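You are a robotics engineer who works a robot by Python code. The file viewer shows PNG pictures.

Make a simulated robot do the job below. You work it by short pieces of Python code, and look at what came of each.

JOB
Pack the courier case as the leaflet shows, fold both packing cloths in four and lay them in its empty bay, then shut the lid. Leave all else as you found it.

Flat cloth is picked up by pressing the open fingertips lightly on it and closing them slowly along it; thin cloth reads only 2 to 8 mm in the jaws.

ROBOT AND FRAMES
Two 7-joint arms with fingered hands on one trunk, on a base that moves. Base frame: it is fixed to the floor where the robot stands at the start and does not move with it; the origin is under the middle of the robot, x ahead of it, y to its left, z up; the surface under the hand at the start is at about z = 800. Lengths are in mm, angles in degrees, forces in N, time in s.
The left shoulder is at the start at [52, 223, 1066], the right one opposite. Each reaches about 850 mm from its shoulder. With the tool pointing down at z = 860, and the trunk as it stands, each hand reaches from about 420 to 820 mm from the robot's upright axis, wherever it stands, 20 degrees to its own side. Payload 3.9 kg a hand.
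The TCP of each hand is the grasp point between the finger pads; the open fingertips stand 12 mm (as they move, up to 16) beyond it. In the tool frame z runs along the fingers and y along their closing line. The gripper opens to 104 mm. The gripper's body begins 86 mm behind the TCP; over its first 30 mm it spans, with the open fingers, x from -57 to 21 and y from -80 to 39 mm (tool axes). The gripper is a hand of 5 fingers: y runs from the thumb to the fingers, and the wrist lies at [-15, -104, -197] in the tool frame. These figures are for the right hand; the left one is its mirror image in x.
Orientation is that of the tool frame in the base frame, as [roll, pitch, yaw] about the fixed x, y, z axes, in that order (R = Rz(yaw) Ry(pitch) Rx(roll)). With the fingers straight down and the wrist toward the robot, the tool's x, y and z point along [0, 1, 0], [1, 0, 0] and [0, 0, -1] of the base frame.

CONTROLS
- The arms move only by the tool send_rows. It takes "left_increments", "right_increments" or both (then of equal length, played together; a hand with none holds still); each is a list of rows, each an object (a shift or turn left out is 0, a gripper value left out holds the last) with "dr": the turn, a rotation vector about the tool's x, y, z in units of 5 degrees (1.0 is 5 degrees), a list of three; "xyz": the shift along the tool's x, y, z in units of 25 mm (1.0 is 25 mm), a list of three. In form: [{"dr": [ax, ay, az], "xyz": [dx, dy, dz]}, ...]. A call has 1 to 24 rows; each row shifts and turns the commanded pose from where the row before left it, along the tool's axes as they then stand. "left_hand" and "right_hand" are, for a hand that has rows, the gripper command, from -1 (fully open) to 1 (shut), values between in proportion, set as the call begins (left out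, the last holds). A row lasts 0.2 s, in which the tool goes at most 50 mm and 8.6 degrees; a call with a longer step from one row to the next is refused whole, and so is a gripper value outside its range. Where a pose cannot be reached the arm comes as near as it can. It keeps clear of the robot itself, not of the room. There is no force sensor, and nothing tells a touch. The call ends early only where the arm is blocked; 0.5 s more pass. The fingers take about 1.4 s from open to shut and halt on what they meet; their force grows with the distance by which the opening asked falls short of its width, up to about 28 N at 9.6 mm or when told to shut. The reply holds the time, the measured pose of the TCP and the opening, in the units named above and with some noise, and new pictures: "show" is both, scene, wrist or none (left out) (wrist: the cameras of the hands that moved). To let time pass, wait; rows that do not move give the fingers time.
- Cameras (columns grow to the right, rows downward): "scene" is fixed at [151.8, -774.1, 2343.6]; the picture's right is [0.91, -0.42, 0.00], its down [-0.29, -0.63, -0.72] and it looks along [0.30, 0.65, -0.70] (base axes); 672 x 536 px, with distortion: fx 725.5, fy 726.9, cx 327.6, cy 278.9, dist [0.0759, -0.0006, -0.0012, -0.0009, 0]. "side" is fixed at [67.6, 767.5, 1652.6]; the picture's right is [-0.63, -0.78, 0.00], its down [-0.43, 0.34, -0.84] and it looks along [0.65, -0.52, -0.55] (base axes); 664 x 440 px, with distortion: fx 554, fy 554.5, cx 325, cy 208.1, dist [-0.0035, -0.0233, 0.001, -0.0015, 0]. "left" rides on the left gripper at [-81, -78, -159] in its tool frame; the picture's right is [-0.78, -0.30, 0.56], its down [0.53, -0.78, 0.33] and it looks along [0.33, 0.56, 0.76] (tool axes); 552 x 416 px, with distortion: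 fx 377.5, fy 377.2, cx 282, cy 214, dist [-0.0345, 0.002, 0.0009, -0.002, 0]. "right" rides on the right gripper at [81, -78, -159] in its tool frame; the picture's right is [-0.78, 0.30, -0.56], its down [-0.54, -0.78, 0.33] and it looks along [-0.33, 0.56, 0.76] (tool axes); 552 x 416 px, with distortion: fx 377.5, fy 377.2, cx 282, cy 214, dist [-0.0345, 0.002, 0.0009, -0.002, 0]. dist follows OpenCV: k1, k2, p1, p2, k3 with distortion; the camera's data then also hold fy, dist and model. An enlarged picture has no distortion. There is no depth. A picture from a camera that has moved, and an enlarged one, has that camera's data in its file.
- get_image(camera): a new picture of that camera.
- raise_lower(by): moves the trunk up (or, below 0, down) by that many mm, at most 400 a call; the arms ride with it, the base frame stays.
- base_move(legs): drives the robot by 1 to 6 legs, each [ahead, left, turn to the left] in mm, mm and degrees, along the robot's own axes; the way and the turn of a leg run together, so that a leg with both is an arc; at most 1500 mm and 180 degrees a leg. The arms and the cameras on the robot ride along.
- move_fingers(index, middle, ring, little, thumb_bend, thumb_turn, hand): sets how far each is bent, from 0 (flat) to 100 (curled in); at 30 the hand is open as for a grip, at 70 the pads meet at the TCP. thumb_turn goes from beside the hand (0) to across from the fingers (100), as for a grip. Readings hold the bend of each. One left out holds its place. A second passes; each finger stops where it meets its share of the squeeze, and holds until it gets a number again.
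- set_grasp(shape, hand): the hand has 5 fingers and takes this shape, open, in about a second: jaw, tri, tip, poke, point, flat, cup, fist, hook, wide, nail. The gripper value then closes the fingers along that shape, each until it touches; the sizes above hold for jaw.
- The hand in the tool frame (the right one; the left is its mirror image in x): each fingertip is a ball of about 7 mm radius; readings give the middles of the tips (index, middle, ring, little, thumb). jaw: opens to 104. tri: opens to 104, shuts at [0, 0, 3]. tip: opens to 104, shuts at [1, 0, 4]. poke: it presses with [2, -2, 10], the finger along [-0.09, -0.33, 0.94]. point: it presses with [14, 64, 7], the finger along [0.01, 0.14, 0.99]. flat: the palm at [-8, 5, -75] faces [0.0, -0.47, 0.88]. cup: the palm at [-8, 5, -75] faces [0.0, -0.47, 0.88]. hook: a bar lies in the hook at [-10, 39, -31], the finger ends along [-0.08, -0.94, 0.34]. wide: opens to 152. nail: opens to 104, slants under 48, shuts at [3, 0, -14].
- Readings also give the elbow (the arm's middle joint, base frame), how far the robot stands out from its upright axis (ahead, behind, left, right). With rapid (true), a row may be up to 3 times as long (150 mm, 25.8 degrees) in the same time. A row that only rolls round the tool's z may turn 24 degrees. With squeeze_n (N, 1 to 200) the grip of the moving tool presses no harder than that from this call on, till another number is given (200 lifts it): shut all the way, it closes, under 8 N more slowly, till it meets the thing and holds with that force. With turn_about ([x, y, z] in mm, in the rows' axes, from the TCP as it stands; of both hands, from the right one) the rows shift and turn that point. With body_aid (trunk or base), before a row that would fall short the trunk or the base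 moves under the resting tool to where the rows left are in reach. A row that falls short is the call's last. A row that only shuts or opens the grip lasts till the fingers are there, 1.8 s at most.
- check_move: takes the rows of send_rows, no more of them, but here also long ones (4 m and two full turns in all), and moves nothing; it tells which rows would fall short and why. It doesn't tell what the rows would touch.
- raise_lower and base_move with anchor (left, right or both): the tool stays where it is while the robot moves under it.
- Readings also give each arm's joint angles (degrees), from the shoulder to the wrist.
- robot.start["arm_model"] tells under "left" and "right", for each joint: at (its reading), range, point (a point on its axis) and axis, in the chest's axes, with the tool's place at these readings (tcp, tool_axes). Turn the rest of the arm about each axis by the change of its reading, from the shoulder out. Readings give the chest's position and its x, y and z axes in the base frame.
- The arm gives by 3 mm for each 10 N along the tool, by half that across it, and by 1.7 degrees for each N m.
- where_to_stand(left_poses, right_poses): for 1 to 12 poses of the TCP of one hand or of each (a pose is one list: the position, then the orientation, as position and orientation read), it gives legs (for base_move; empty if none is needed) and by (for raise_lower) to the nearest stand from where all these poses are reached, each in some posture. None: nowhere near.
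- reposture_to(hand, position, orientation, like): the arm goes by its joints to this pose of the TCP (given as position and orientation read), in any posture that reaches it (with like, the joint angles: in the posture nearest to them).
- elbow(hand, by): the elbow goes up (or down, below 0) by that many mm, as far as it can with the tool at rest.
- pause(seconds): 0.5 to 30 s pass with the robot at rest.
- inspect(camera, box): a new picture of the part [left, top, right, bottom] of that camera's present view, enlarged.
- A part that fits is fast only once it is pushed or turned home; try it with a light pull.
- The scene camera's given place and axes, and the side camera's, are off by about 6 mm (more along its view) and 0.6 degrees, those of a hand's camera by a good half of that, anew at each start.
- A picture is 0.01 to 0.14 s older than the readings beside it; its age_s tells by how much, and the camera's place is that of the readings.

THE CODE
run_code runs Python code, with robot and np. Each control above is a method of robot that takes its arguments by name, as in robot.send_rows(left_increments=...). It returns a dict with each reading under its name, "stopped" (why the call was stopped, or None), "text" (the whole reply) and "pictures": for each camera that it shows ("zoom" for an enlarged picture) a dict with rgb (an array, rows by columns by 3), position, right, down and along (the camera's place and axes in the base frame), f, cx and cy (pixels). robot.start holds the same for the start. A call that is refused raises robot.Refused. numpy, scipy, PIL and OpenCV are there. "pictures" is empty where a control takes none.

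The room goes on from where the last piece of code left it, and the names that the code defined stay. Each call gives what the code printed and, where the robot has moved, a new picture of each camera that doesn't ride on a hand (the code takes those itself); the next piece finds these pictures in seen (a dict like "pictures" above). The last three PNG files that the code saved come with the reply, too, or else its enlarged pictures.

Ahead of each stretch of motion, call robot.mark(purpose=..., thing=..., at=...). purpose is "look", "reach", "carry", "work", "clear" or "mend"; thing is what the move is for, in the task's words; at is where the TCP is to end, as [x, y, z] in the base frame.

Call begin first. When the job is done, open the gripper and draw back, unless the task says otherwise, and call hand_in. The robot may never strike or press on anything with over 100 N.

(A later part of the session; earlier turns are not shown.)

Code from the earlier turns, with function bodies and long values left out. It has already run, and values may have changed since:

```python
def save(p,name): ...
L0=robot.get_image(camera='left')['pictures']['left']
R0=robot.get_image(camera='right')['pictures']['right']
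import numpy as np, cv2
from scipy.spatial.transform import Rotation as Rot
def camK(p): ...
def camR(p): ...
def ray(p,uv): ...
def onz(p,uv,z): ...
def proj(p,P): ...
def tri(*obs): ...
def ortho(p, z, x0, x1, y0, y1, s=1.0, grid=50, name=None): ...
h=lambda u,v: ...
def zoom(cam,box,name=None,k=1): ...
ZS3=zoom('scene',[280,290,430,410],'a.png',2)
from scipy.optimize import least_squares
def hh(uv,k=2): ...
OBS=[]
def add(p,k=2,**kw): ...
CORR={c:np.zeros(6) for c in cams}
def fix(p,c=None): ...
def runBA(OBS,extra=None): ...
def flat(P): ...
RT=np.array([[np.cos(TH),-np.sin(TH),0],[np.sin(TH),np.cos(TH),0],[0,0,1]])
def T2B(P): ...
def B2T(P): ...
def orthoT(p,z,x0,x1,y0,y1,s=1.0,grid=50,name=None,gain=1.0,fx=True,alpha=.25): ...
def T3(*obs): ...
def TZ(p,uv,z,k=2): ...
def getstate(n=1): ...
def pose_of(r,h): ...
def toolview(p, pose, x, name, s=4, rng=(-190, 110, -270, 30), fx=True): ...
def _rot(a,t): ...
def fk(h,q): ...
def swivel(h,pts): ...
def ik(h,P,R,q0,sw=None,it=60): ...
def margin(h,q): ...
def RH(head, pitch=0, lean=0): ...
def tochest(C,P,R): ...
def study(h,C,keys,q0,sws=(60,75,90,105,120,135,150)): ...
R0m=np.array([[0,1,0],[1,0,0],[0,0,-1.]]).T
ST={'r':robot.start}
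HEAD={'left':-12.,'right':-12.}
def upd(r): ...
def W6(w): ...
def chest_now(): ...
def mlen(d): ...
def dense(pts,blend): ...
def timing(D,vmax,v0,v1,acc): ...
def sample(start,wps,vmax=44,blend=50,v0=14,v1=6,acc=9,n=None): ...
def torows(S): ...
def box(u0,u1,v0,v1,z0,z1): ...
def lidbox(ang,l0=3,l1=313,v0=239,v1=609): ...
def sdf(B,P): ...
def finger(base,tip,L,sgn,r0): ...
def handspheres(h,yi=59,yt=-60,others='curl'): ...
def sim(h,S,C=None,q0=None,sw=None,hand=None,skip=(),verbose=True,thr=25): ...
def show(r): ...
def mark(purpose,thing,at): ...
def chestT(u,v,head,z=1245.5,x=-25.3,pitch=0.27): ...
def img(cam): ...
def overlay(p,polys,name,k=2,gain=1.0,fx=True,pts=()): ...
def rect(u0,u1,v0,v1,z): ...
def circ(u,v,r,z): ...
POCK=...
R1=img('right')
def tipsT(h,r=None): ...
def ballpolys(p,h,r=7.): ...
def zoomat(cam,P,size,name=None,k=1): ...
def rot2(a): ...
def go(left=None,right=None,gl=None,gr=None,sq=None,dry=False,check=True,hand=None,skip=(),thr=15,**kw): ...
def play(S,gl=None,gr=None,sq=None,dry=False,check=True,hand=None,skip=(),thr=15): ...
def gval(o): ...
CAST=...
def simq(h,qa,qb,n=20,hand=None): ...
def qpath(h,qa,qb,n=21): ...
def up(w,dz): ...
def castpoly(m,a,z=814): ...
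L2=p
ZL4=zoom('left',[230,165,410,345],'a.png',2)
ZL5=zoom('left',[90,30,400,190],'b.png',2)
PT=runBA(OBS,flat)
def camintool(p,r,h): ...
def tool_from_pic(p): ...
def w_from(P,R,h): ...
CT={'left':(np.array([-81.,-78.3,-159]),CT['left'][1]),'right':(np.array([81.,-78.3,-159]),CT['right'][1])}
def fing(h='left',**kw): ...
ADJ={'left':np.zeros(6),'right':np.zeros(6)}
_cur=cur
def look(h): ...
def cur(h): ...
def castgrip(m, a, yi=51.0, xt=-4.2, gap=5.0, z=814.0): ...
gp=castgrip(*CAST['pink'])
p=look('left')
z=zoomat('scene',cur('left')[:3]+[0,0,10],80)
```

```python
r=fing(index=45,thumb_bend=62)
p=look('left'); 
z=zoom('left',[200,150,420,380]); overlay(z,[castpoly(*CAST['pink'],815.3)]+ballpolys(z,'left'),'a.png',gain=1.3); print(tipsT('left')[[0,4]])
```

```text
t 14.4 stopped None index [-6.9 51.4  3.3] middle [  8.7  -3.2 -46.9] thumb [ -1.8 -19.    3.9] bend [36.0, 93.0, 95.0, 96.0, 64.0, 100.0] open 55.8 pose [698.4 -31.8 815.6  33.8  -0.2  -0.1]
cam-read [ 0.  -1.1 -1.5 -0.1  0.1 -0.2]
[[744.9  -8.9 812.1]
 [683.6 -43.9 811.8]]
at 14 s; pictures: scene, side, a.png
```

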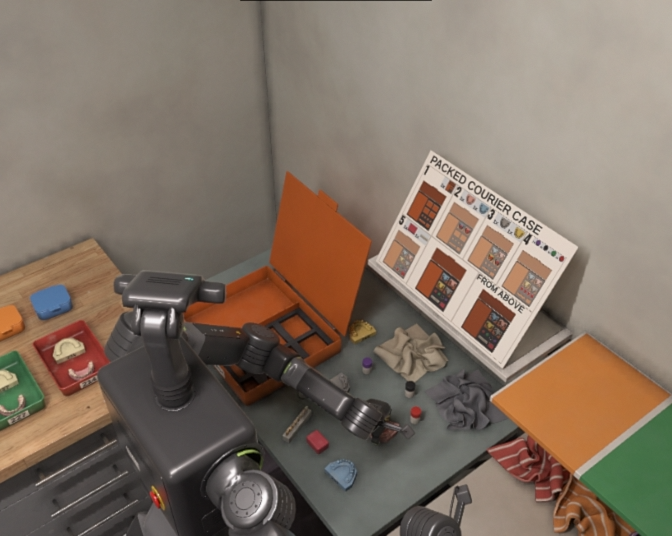

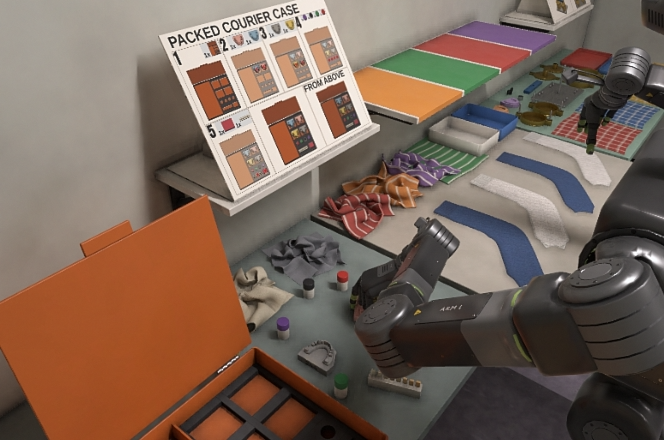

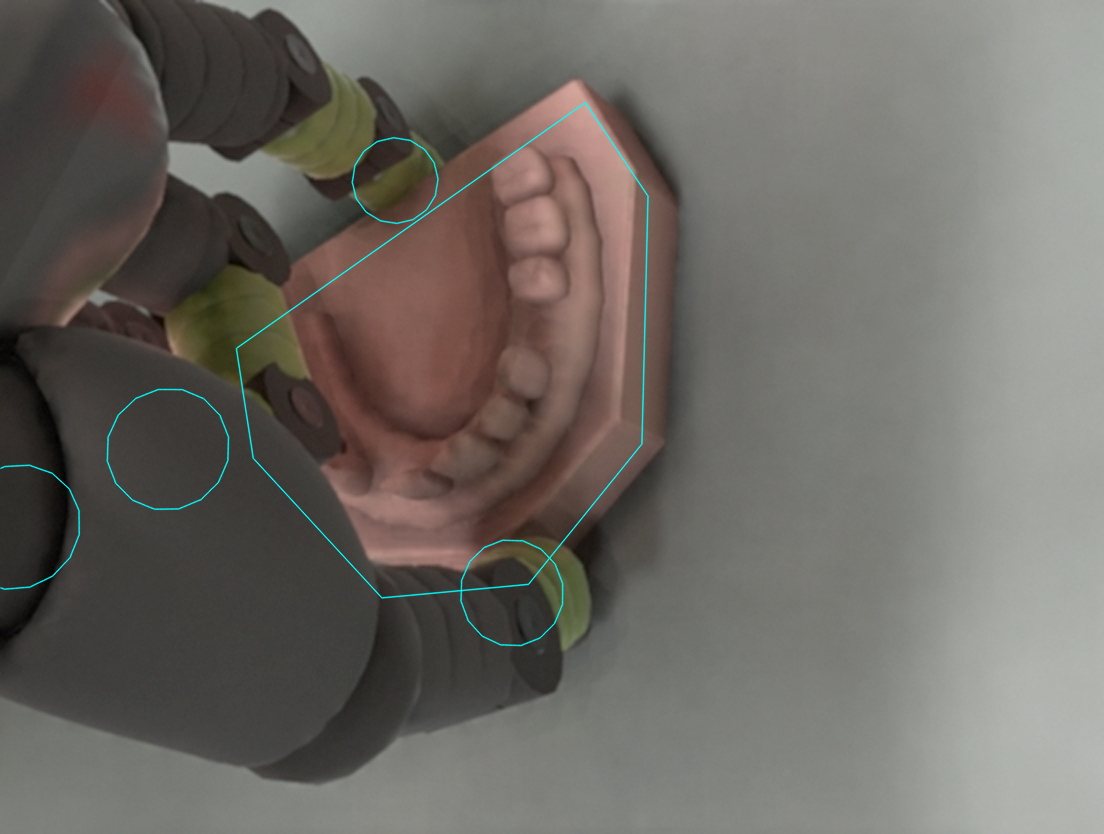

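```python
def look(h):
    p=img(h); d=w_from(*tool_from_pic(p),h)-_cur(h); ADJ[h]=d*.75; ADJ[h+'_r']=ST['r'][h+'_position']; return p
CM={'BR':(-35.7,0,0),'BL':(35.7,0,0),'SR':(-37.8,19.8,0),'SL':(37.8,19.8,0),'FR':(-22.3,51.2,0),'FL':(22.3,51.2,0),'T':(0,60.1,0)}
for k_ in list(CM): CM[k_+'b']=CM[k_][:2]+(-14.2,)
def castpt(x,n):
    # x: u,v,z(top),heading,pitch,lean ; R = right side when looking along the back normal
    e,y,z=CM[n]; R=Rot.from_euler('ZXY',[x[3],x[5],-x[4]],degrees=True).as_matrix(); return np.array(x[:3])+R@np.array([-y,e,z])
def fitcast(obs,x0,sig=(30,30,1.0,20,1.0,1.0),model=castpt):
    x0=np.array(x0,float)
    def res(x):
        r=[(x-x0)/np.array(sig)]
        for p,d in obs:
            q=fix(p)
            for n,uv in d.items(): r.append((proj(q,T2B(model(x,n)))-np.array(hh(uv)))/1.0)
        return np.concatenate(r)
    s=least_squares(res,x0); print('fit',s.x,'rms px',np.sqrt(np.mean(s.fun[6:]**2)).round(2)); return s.x
def objR(x): return Rot.from_euler('ZXY',[x[3],x[5],-x[4]],degrees=True).as_matrix()
def place_for(w,x,xt,level=False):
    # hand pose that takes the object from pose x to pose xt (heading and position only)
    dh=xt[3]-x[3]; P=np.array(xt[:3])+rot2(dh)@(w[:3]-np.array(x[:3])); return np.r_[P,w[3]+dh,w[4],w[5]]
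p=look('left')
x=fitcast([(z,dict(BR=(578,79),SR=(637,177),FR=(620,420),FRb=(664,441),SRb=(679,207)))],[738,-12,815.3,34,0,0])
PK={'pink':(742.4,293.7),'blue':(742.2,386.8),'grey':(657.7,293.7),'yellow':(657.6,386.6)}
tgt=np.array([PK['pink'][0]+30,PK['pink'][1],815.3,0,0,0]); w=cur('left'); wp=place_for(w,x,tgt); print(w,wp)
hs=handspheres('left',51,-19)
wps=[up(w,88),up(wp,88),up(wp,27)]
go(left=wps,dry=True,hand={'left':hs},blend=45,skip=('table',))
```

```text
fit [740.1 -12.4 815.3  30.9   0.9  -0.1] rms px 0.51
[698.4 -32.6 814.5  33.7  -0.1  -0.2] [726.2 297.8 814.5   2.8  -0.1  -0.2]
left n=14 margin(8, 'j6', 3) fails[] q_end [ 22  48 -34 100  30 -61  38] {'cback/index': (6.1, 14), 'foam/index': (14.7, 14)}
every row is in reach
left fingertips at the last pose, as now bent (base frame): [[698.0, 448.0, 838.0], [642.0, 450.0, 889.0], [634.0, 464.0, 897.0], [630.0, 476.0, 904.0], [629.0, 435.0, 838.0]]
at 14 s; pictures: scene, side
```

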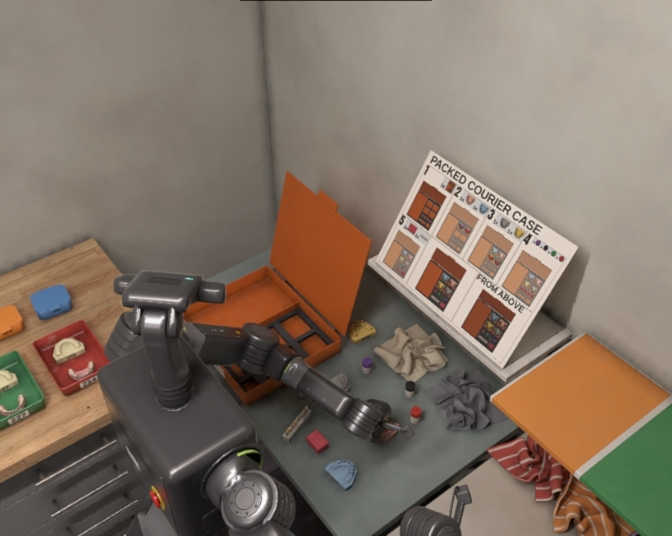

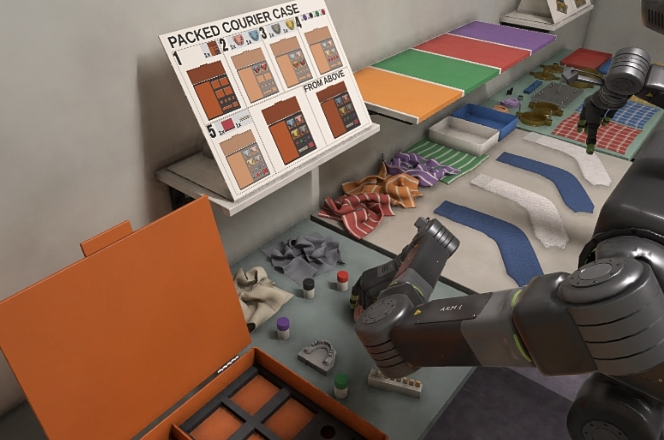

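```python
mark('carry','pink cast',up(wp,12))
r=go(left=[up(w,88),up(wp,88)+[-4,0,0,0,0,0],up(wp,27)+[-1,0,0,0,0,0]],blend=45,v0=8,vmax=40)
print(r['left_fingertips'][0],r['left_fingertips'][4])
p=look('left'); print(cur('left'))
z=zoom('left',[200,130,440,380]); overlay(z,POCK,'a.png',gain=1.3)
zs=zoomat('scene',(742,300,830),90,'b.png',2)
```

```text
t=17.8 rows=15 stopped=None
 left: [722.7 299.4 842.8   3.3  -0.4  -0.1] err [-2.5  1.6  1.3  0.5 -0.3  0.1] open 55.9 q [ 53  60 -79 102  33 -51  63] sw 91 elbow [ 400.7  492.1 1138.5]
[-6.9, 51.4, 3.3] [-1.5, -19.4, 3.9]
[723.8 298.7 842.1   3.4  -0.3  -0.2]
at 18 s; pictures: scene, side, a.png, b.png
```

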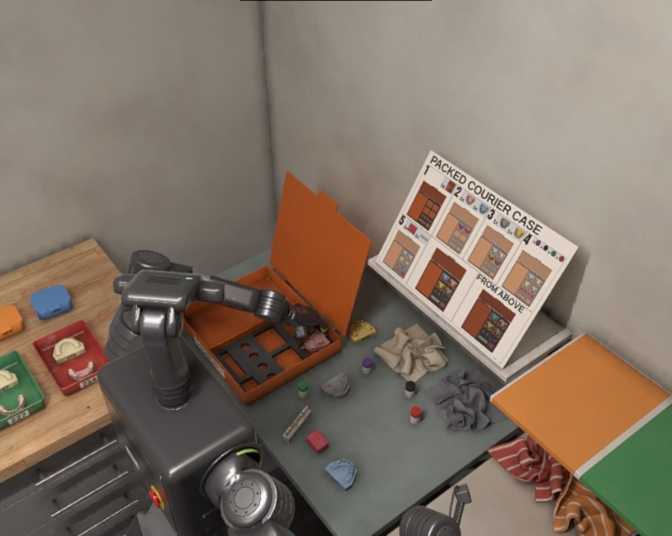

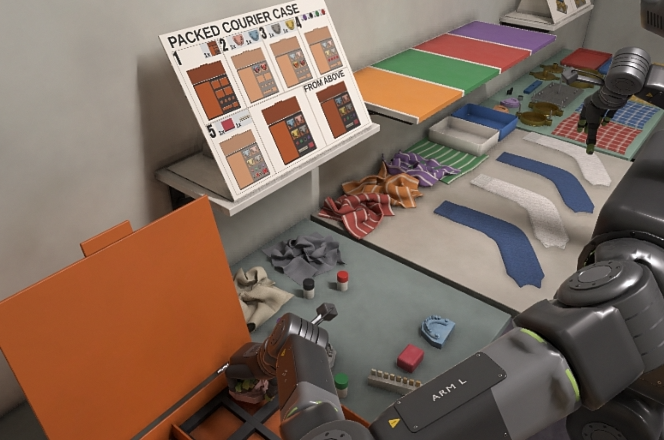

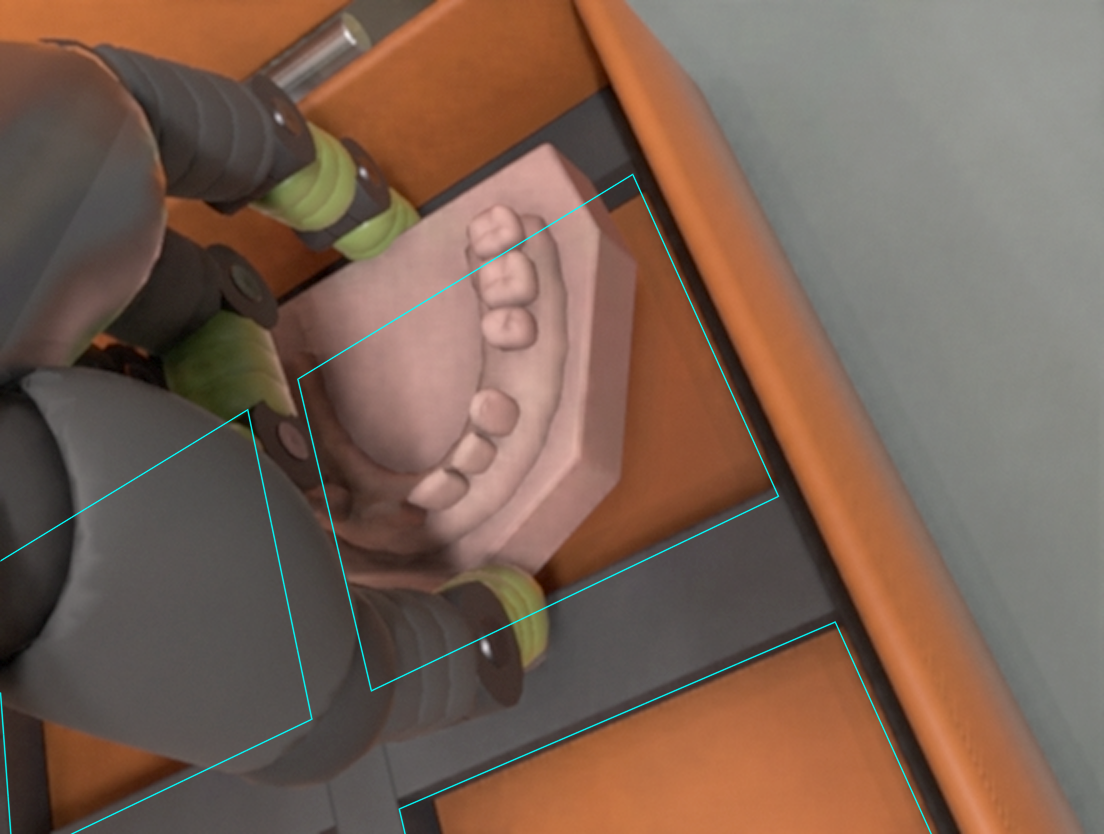

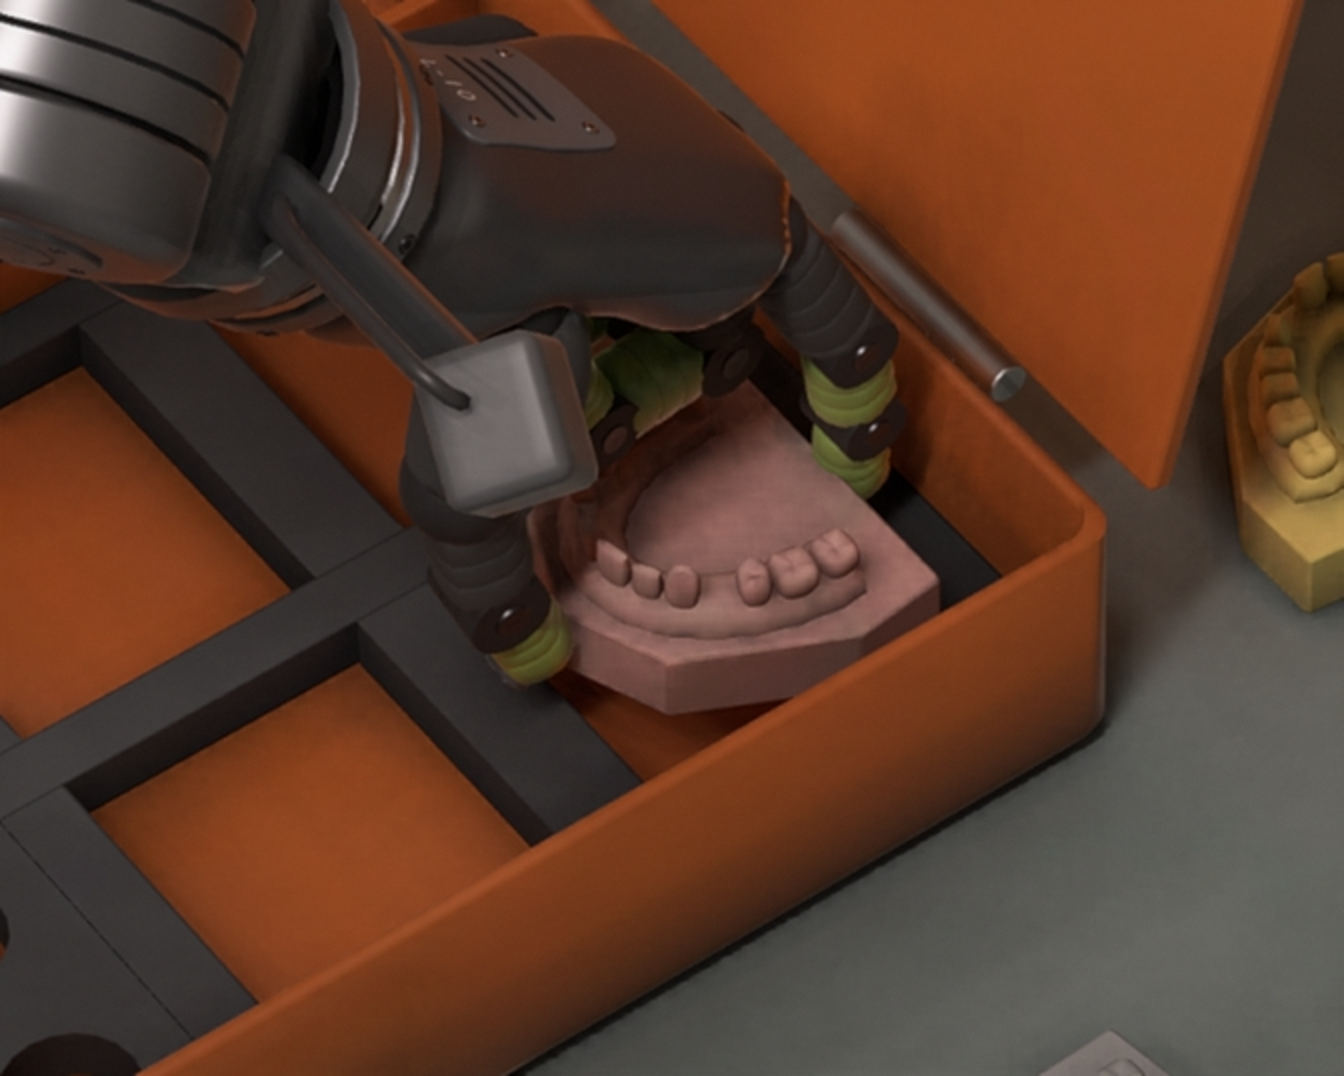

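```python
x=fitcast([(z,dict(BR=(548,143),SR=(600,232),FR=(578,456),FRb=(619,476),SRb=(635,263))),(zs,dict(BR=(938,580),SR=(862,638),FR=(667,666),FRb=(667,714),BL=(750,381)))],[770,294,843,0,0,0],sig=(30,30,3,20,3,3))
print([TZ(z,q,816.8) for q in ((633,172),(775,490),(835,618),(397,803))])
print([TZ(zs,q,816.8) for q in ((357,622),(63,785),(78,327))])
POCK=[rect(710.3,774.6,254,333.5,816.8),rect(710.3,774.6,347,426.5,816.8),rect(625.6,690,254,333.5,816.8),rect(625.6,690,347,426.5,816.8),rect(516.5,540,323.8,426.5,816.8),rect(508.5,547.5,254,308.3,816.8)]+[circ(587.3,v,13,816.8) for v in (274.2,318.4,362.7,406.9)]
```

```text
fit [773.5 293.7 836.7  -4.7   1.4  -7.9] rms px 2.61
[array([774. , 254. , 816.8]), array([710.8, 254.4, 816.8]), array([690.2, 254.1, 816.8]), array([690.7, 333.6, 816.8])]
[array([690.7, 333.7, 816.8]), array([625.4, 333.8, 816.8]), array([690.4, 426.5, 816.8])]
at 18 s; pictures: none, as the robot has not moved
```

```python
def castpolys(x):
    top=[castpt(x,n) for n in ('BR','BL','SL','FL','T','FR','SR')]; bot=[castpt(x,n+'b') for n in ('BR','BL','SL','FL','T','FR','SR')]
    return [top,bot]
for n,a,b in (('BR',(548,143),(938,580)),('SR',(600,232),(862,638)),('FR',(578,456),(667,666)),('FRb',(619,476),(667,714))): print(n,T3((z,a,2),(zs,b,2)))
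x=fitcast([(z,dict(BR=(548,143),SR=(600,232),FR=(578,456),FRb=(619,476),SRb=(635,263))),(zs,dict(BR=(938,580),SR=(862,638),FR=(667,666),FRb=(667,714)))],[770,294,843,0,0,0],sig=(30,30,3,20,5,5))
overlay(z,castpolys(x),'a.png',gain=1.2); overlay(zs,castpolys(x),'b.png',gain=1.3)
zd=zoomat('side',(742,300,830),110); overlay(zd,castpolys(x),'c.png',gain=1.4)
```

```text
BR (array([769.2, 258.6, 843.4]), [[0.5, 0.3], [0.1, -0.5]])
SR (array([750.6, 256.9, 841.7]), [[0.3, 0.2], [0.1, -0.3]])
FR (array([719. , 273. , 841.6]), [[0.7, 1.9], [1.3, -1.0]])
FRb (array([718.6, 272.8, 828.5]), [[0.6, 2.1], [1.6, -0.9]])
fit [770.1 294.5 844.   -0.3   1.    1.8] rms px 1.06
at 18 s; pictures: a.png, b.png, c.png
```

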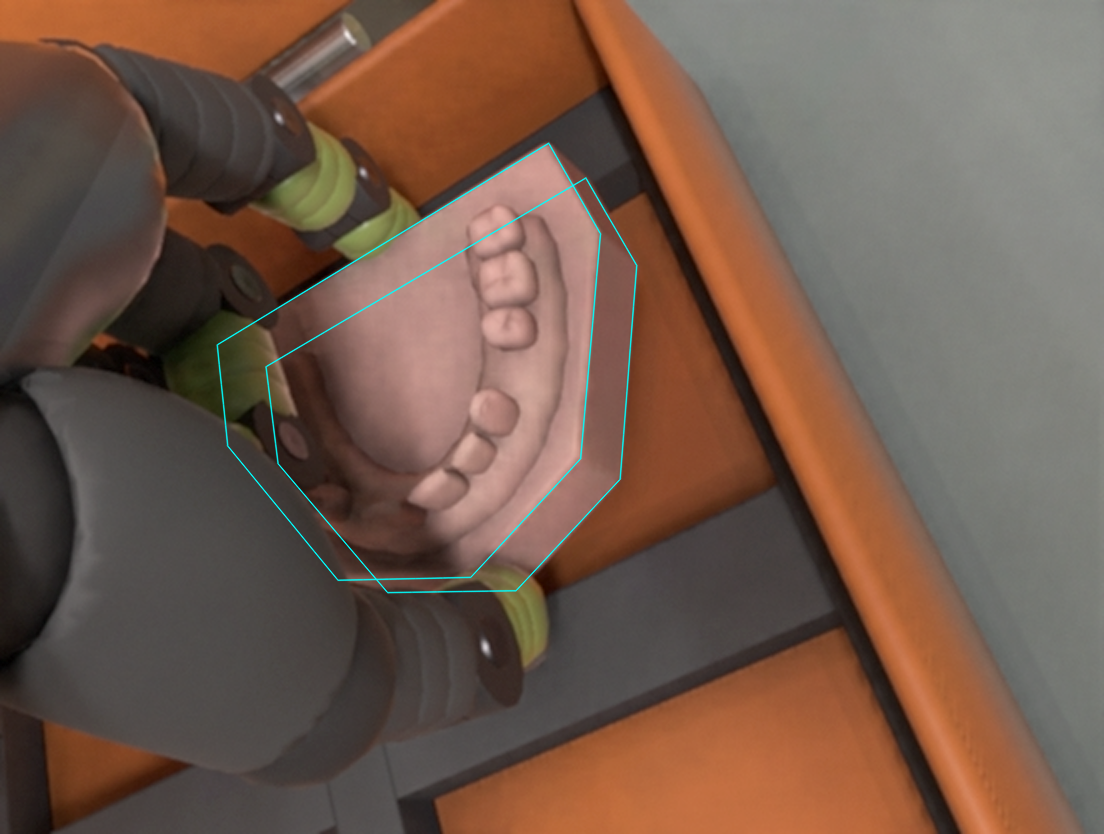

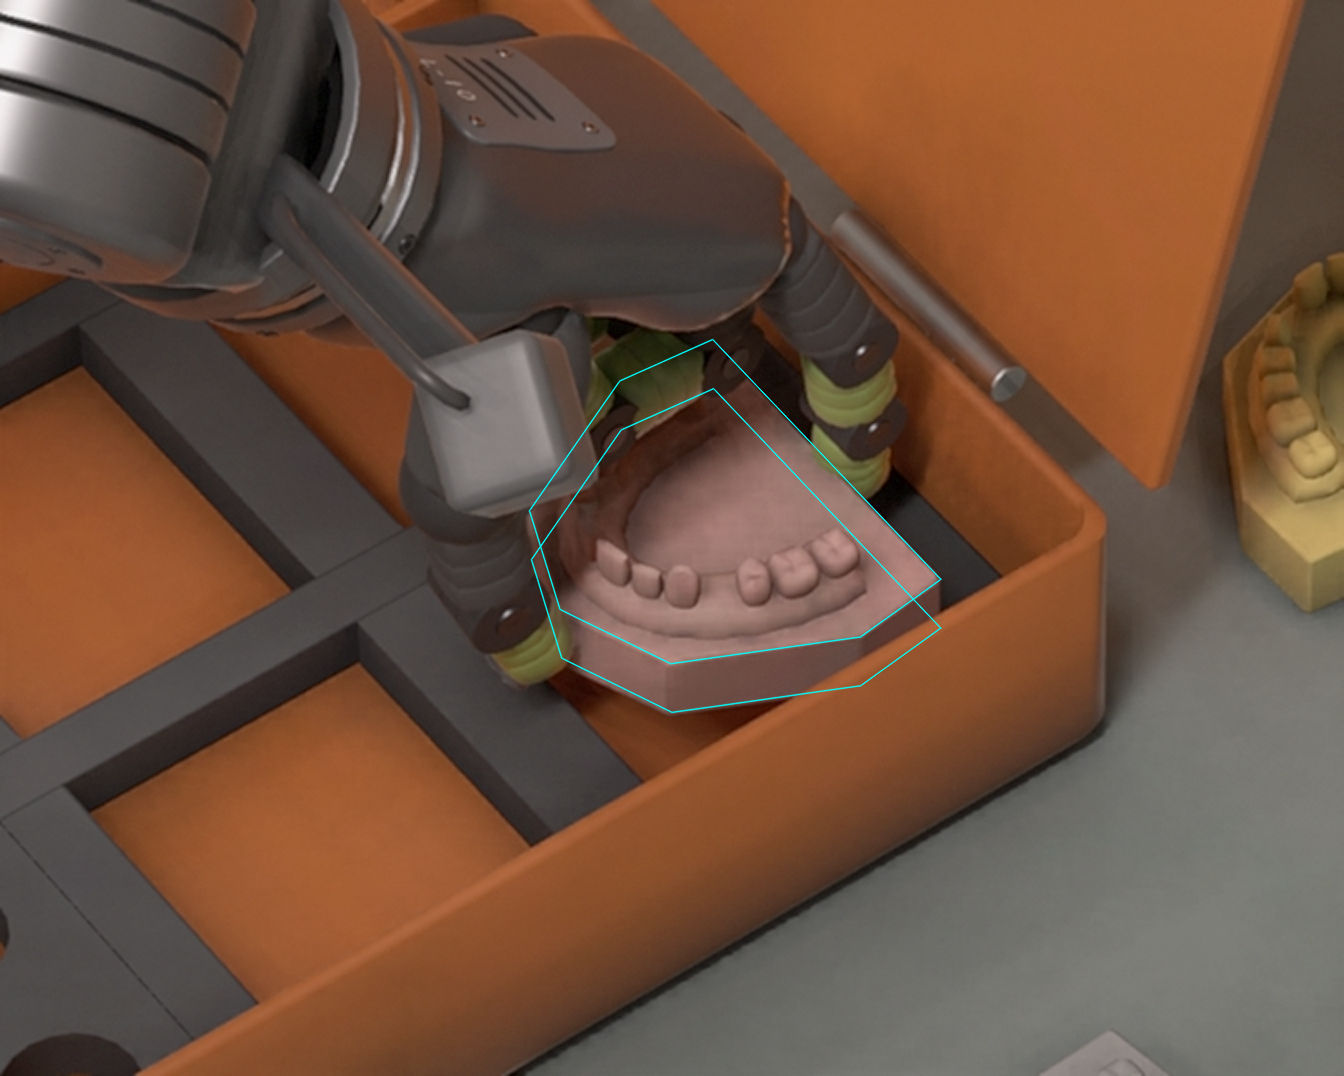

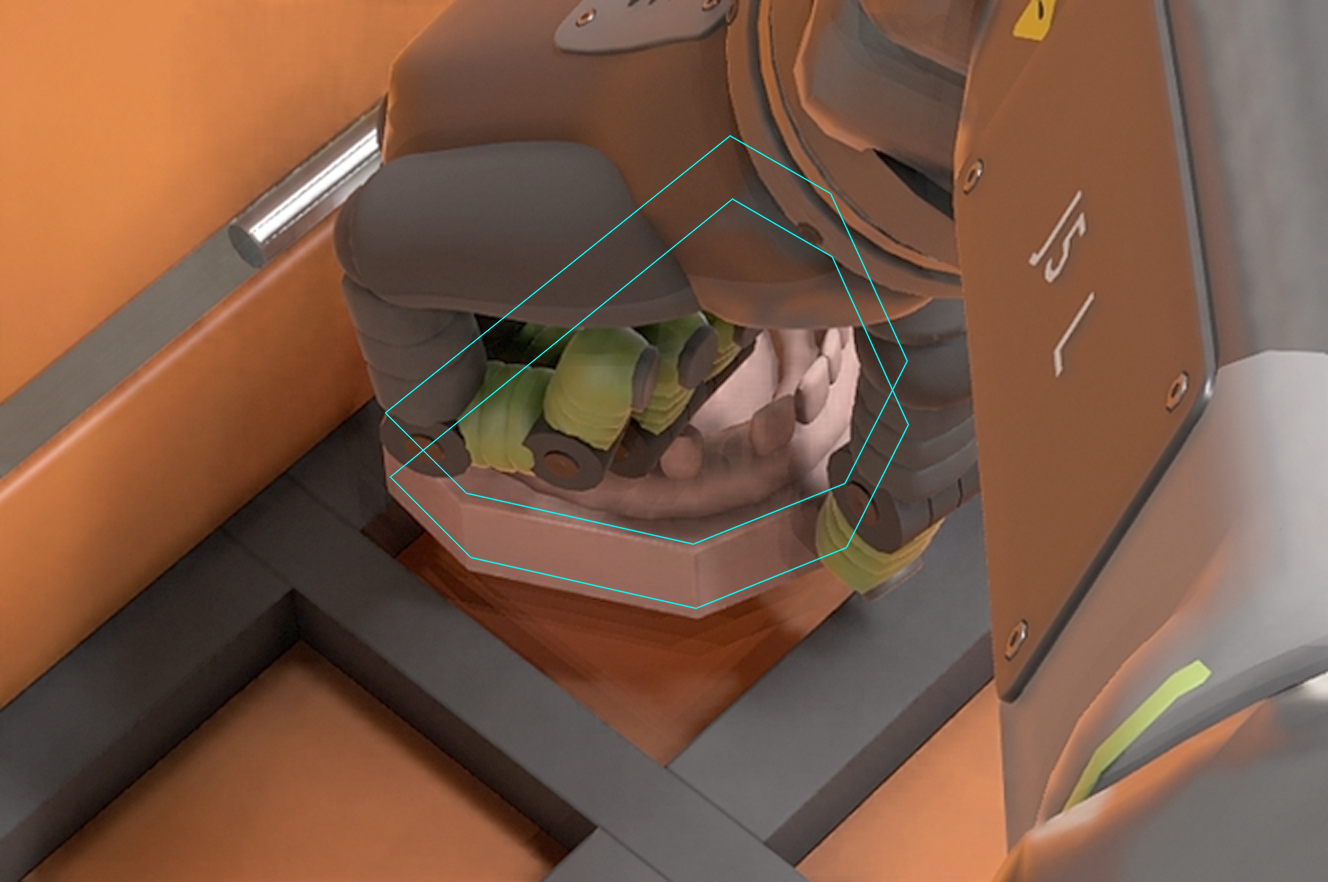

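```python
w=cur('left'); wp=w+np.array([2.3,-0.7,0,0.2,0,0]); wp[2]=827.6; wp[4:]=0
r=go(left=[up(wp,7),wp],vmax=7,v0=6,v1=4,blend=5)
p=look('left'); print(cur('left'),r['left_fingertips'][0],r['left_fingertips'][4])
z=zoom('left',[200,130,440,380]); overlay(z,POCK,'a.png',gain=1.3)
```

```text
t=18.8 rows=3 stopped=None
 left: [726.2 298.6 830.3   3.3  -0.    0.1] err [ 0.   0.6  2.7 -0.3 -0.   0.1] open 55.9 q [ 52  59 -79 100  32 -50  64] sw 91 elbow [ 400.4  486.7 1131.8]
[725.8 297.6 830.9   3.3  -0.    0.1] [-6.9, 51.4, 3.3] [-1.5, -19.4, 3.9]
at 19 s; pictures: scene, side, a.png
```

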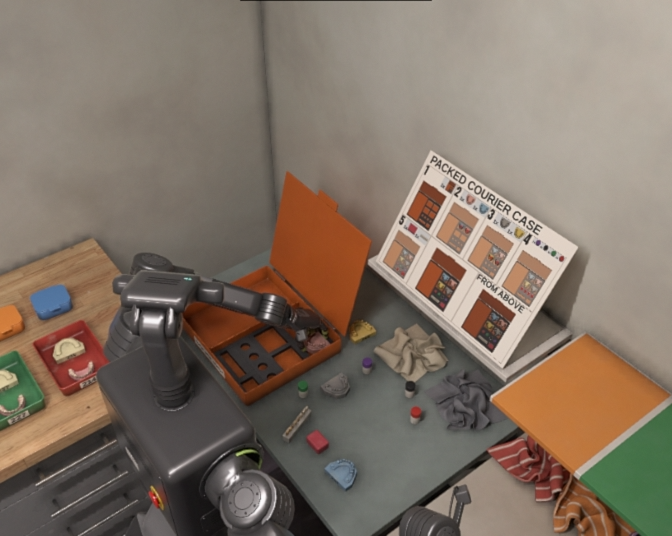

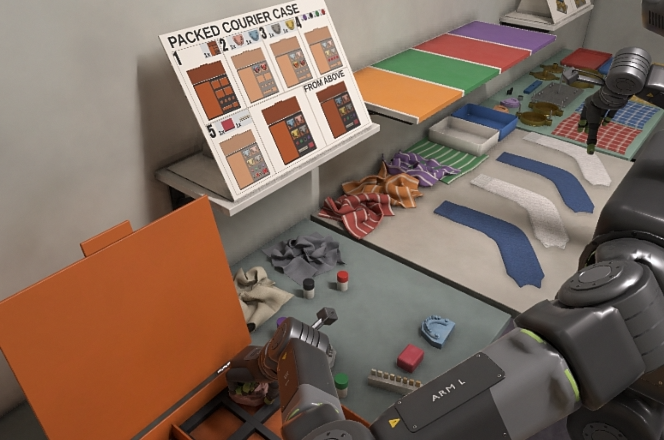

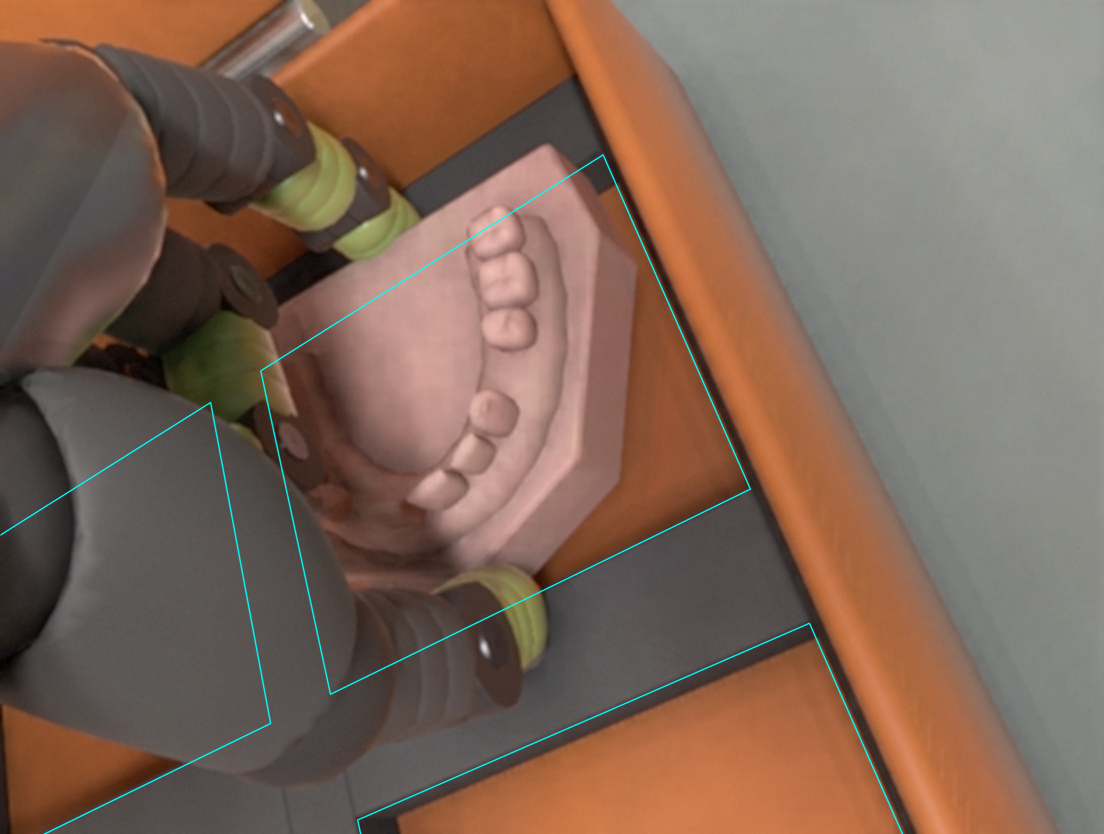

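```python
zs=zoomat('scene',(742,295,820),70,'a.png',2)
zd=zoomat('side',(742,300,820),100); overlay(zd,[],'b.png',gain=1.4)
x2=fitcast([(z,dict(BR=(548,143),SR=(600,232),FR=(578,456),FRb=(619,476),SRb=(635,263)))],[772,294,831.5,0,0,0],sig=(30,30,.5,20,1,1))
print(z['position'],ST['r']['chest position'])
```

```text
fit [772.5 293.6 831.5  -0.6   0.5   0.6] rms px 0.42
[594.1 342.7 990. ] [210.6, 35.6, 1243.9]
at 19 s; pictures: a.png, b.png
```

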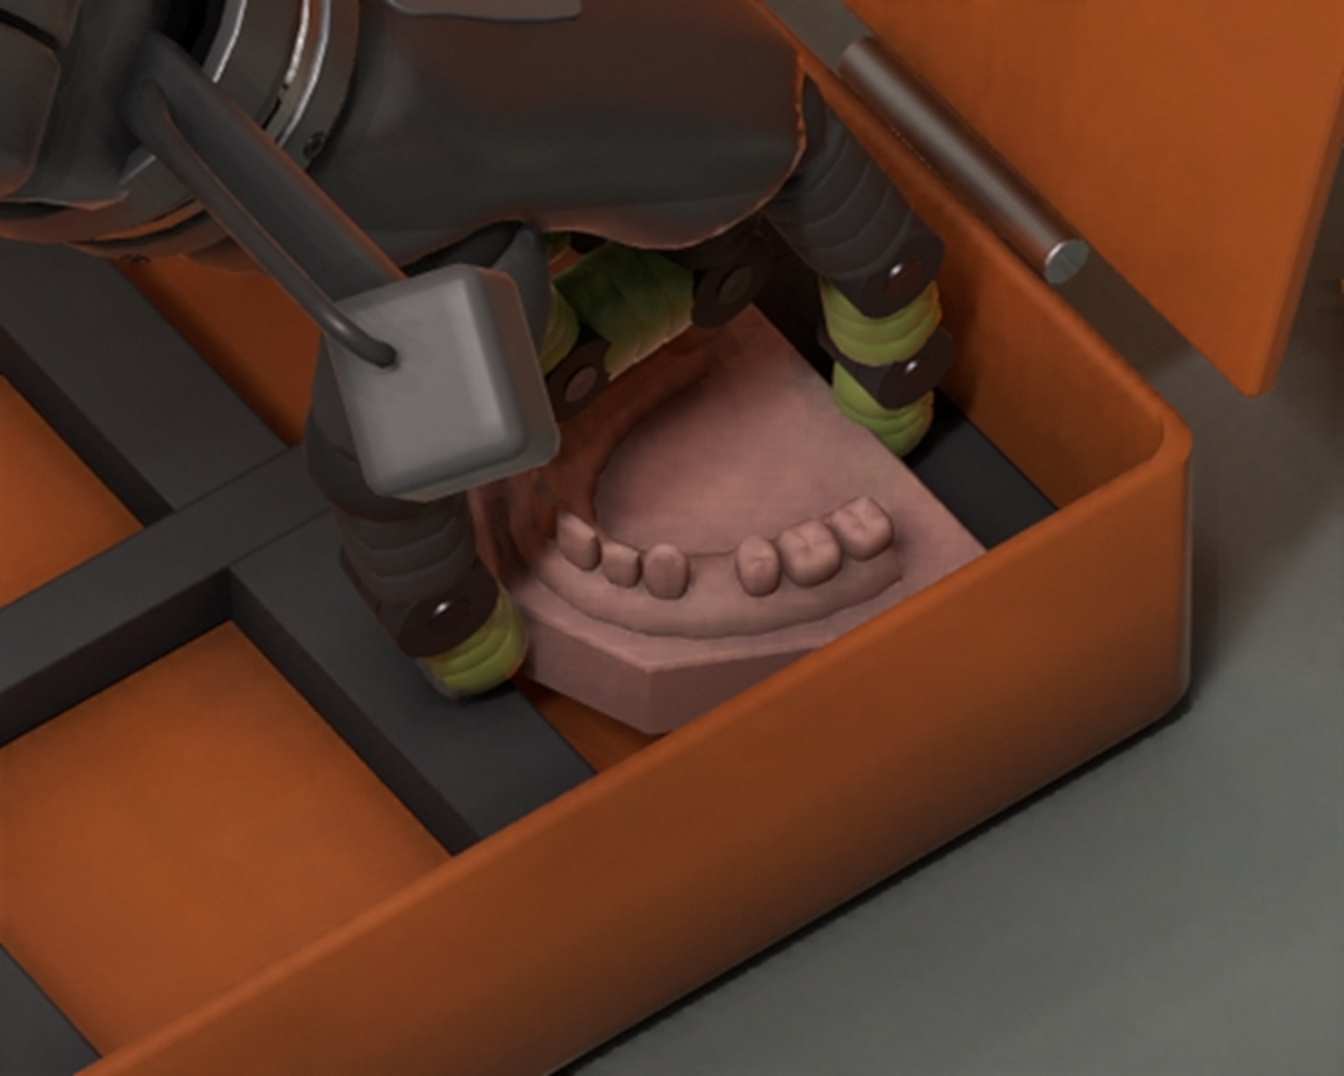

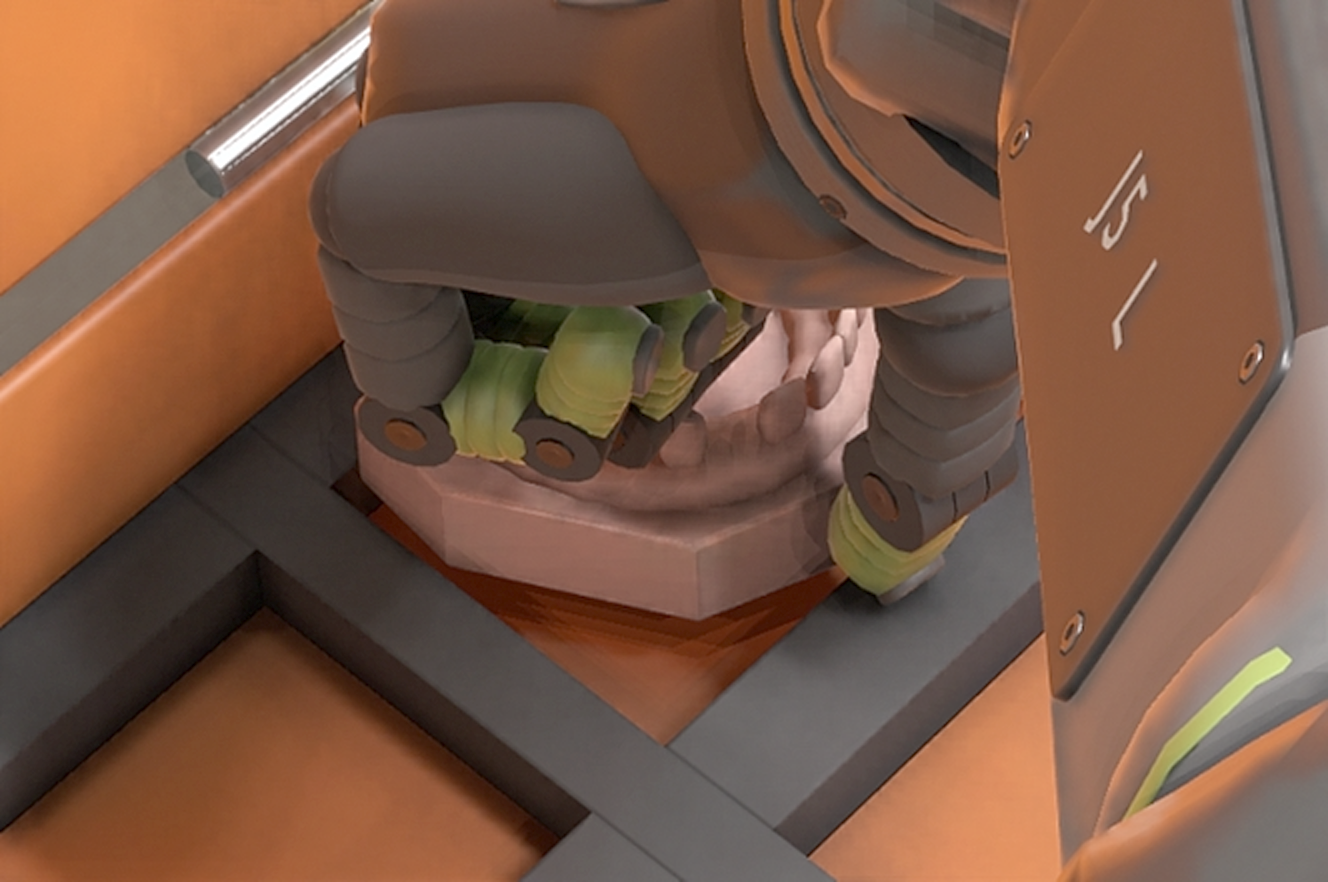

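```python
w=cur('left'); r=go(left=[up(w,-2.8)],vmax=3,v0=3,v1=3)
p=look('left'); print(cur('left'),r['left_fingertips'][0],r['left_fingertips'][4])
```

```text
t=19.4 rows=1 stopped=None
 left: [726.5 298.1 830.2   3.3  -0.    0. ] err [ 0.7  0.4  2.1 -0.   0.  -0.1] open 56.0 q [ 52  59 -79 100  32 -50  64] sw 91 elbow [ 400.7  488.5 1131.7]
[726.2 297.  830.8   3.3  -0.1   0. ] [-6.9, 51.4, 3.3] [0.8, -18.8, 4.4]
at 19 s; pictures: scene, side
```

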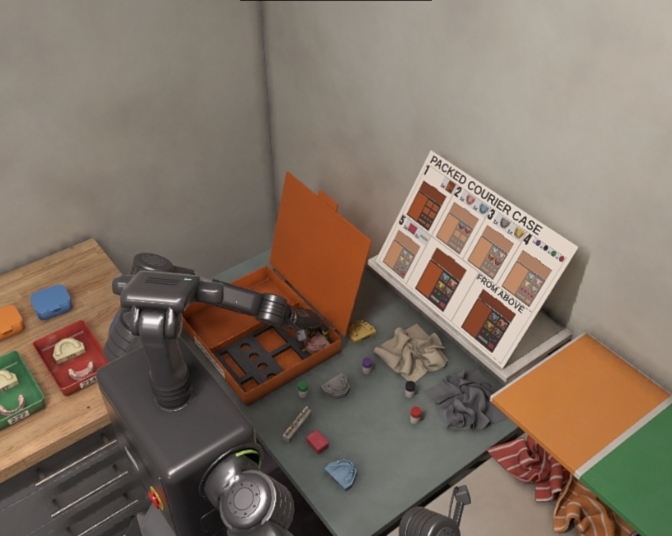

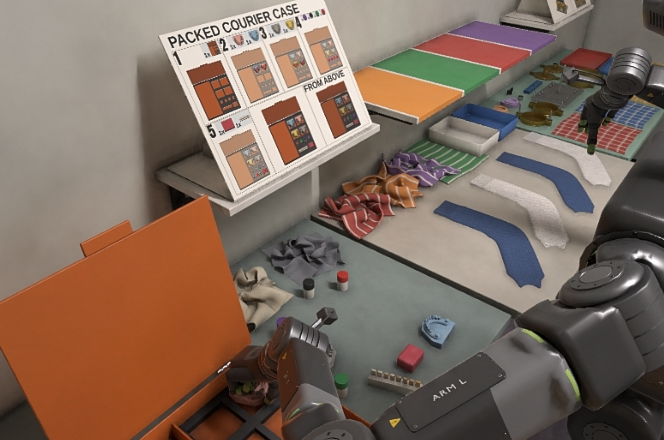

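```python
z=zoom('left',[200,130,440,380]); overlay(z,POCK,'a.png',gain=1.3)
zd=zoomat('side',(725,300,820),70); overlay(zd,ballpolys(zd,'left'),'b.png',gain=1.4)
zs=zoomat('scene',(725,295,820),50); overlay(zs,ballpolys(zs,'left'),'c.png',gain=1.4)
```

```text
at 19 s; pictures: a.png, b.png, c.png
```

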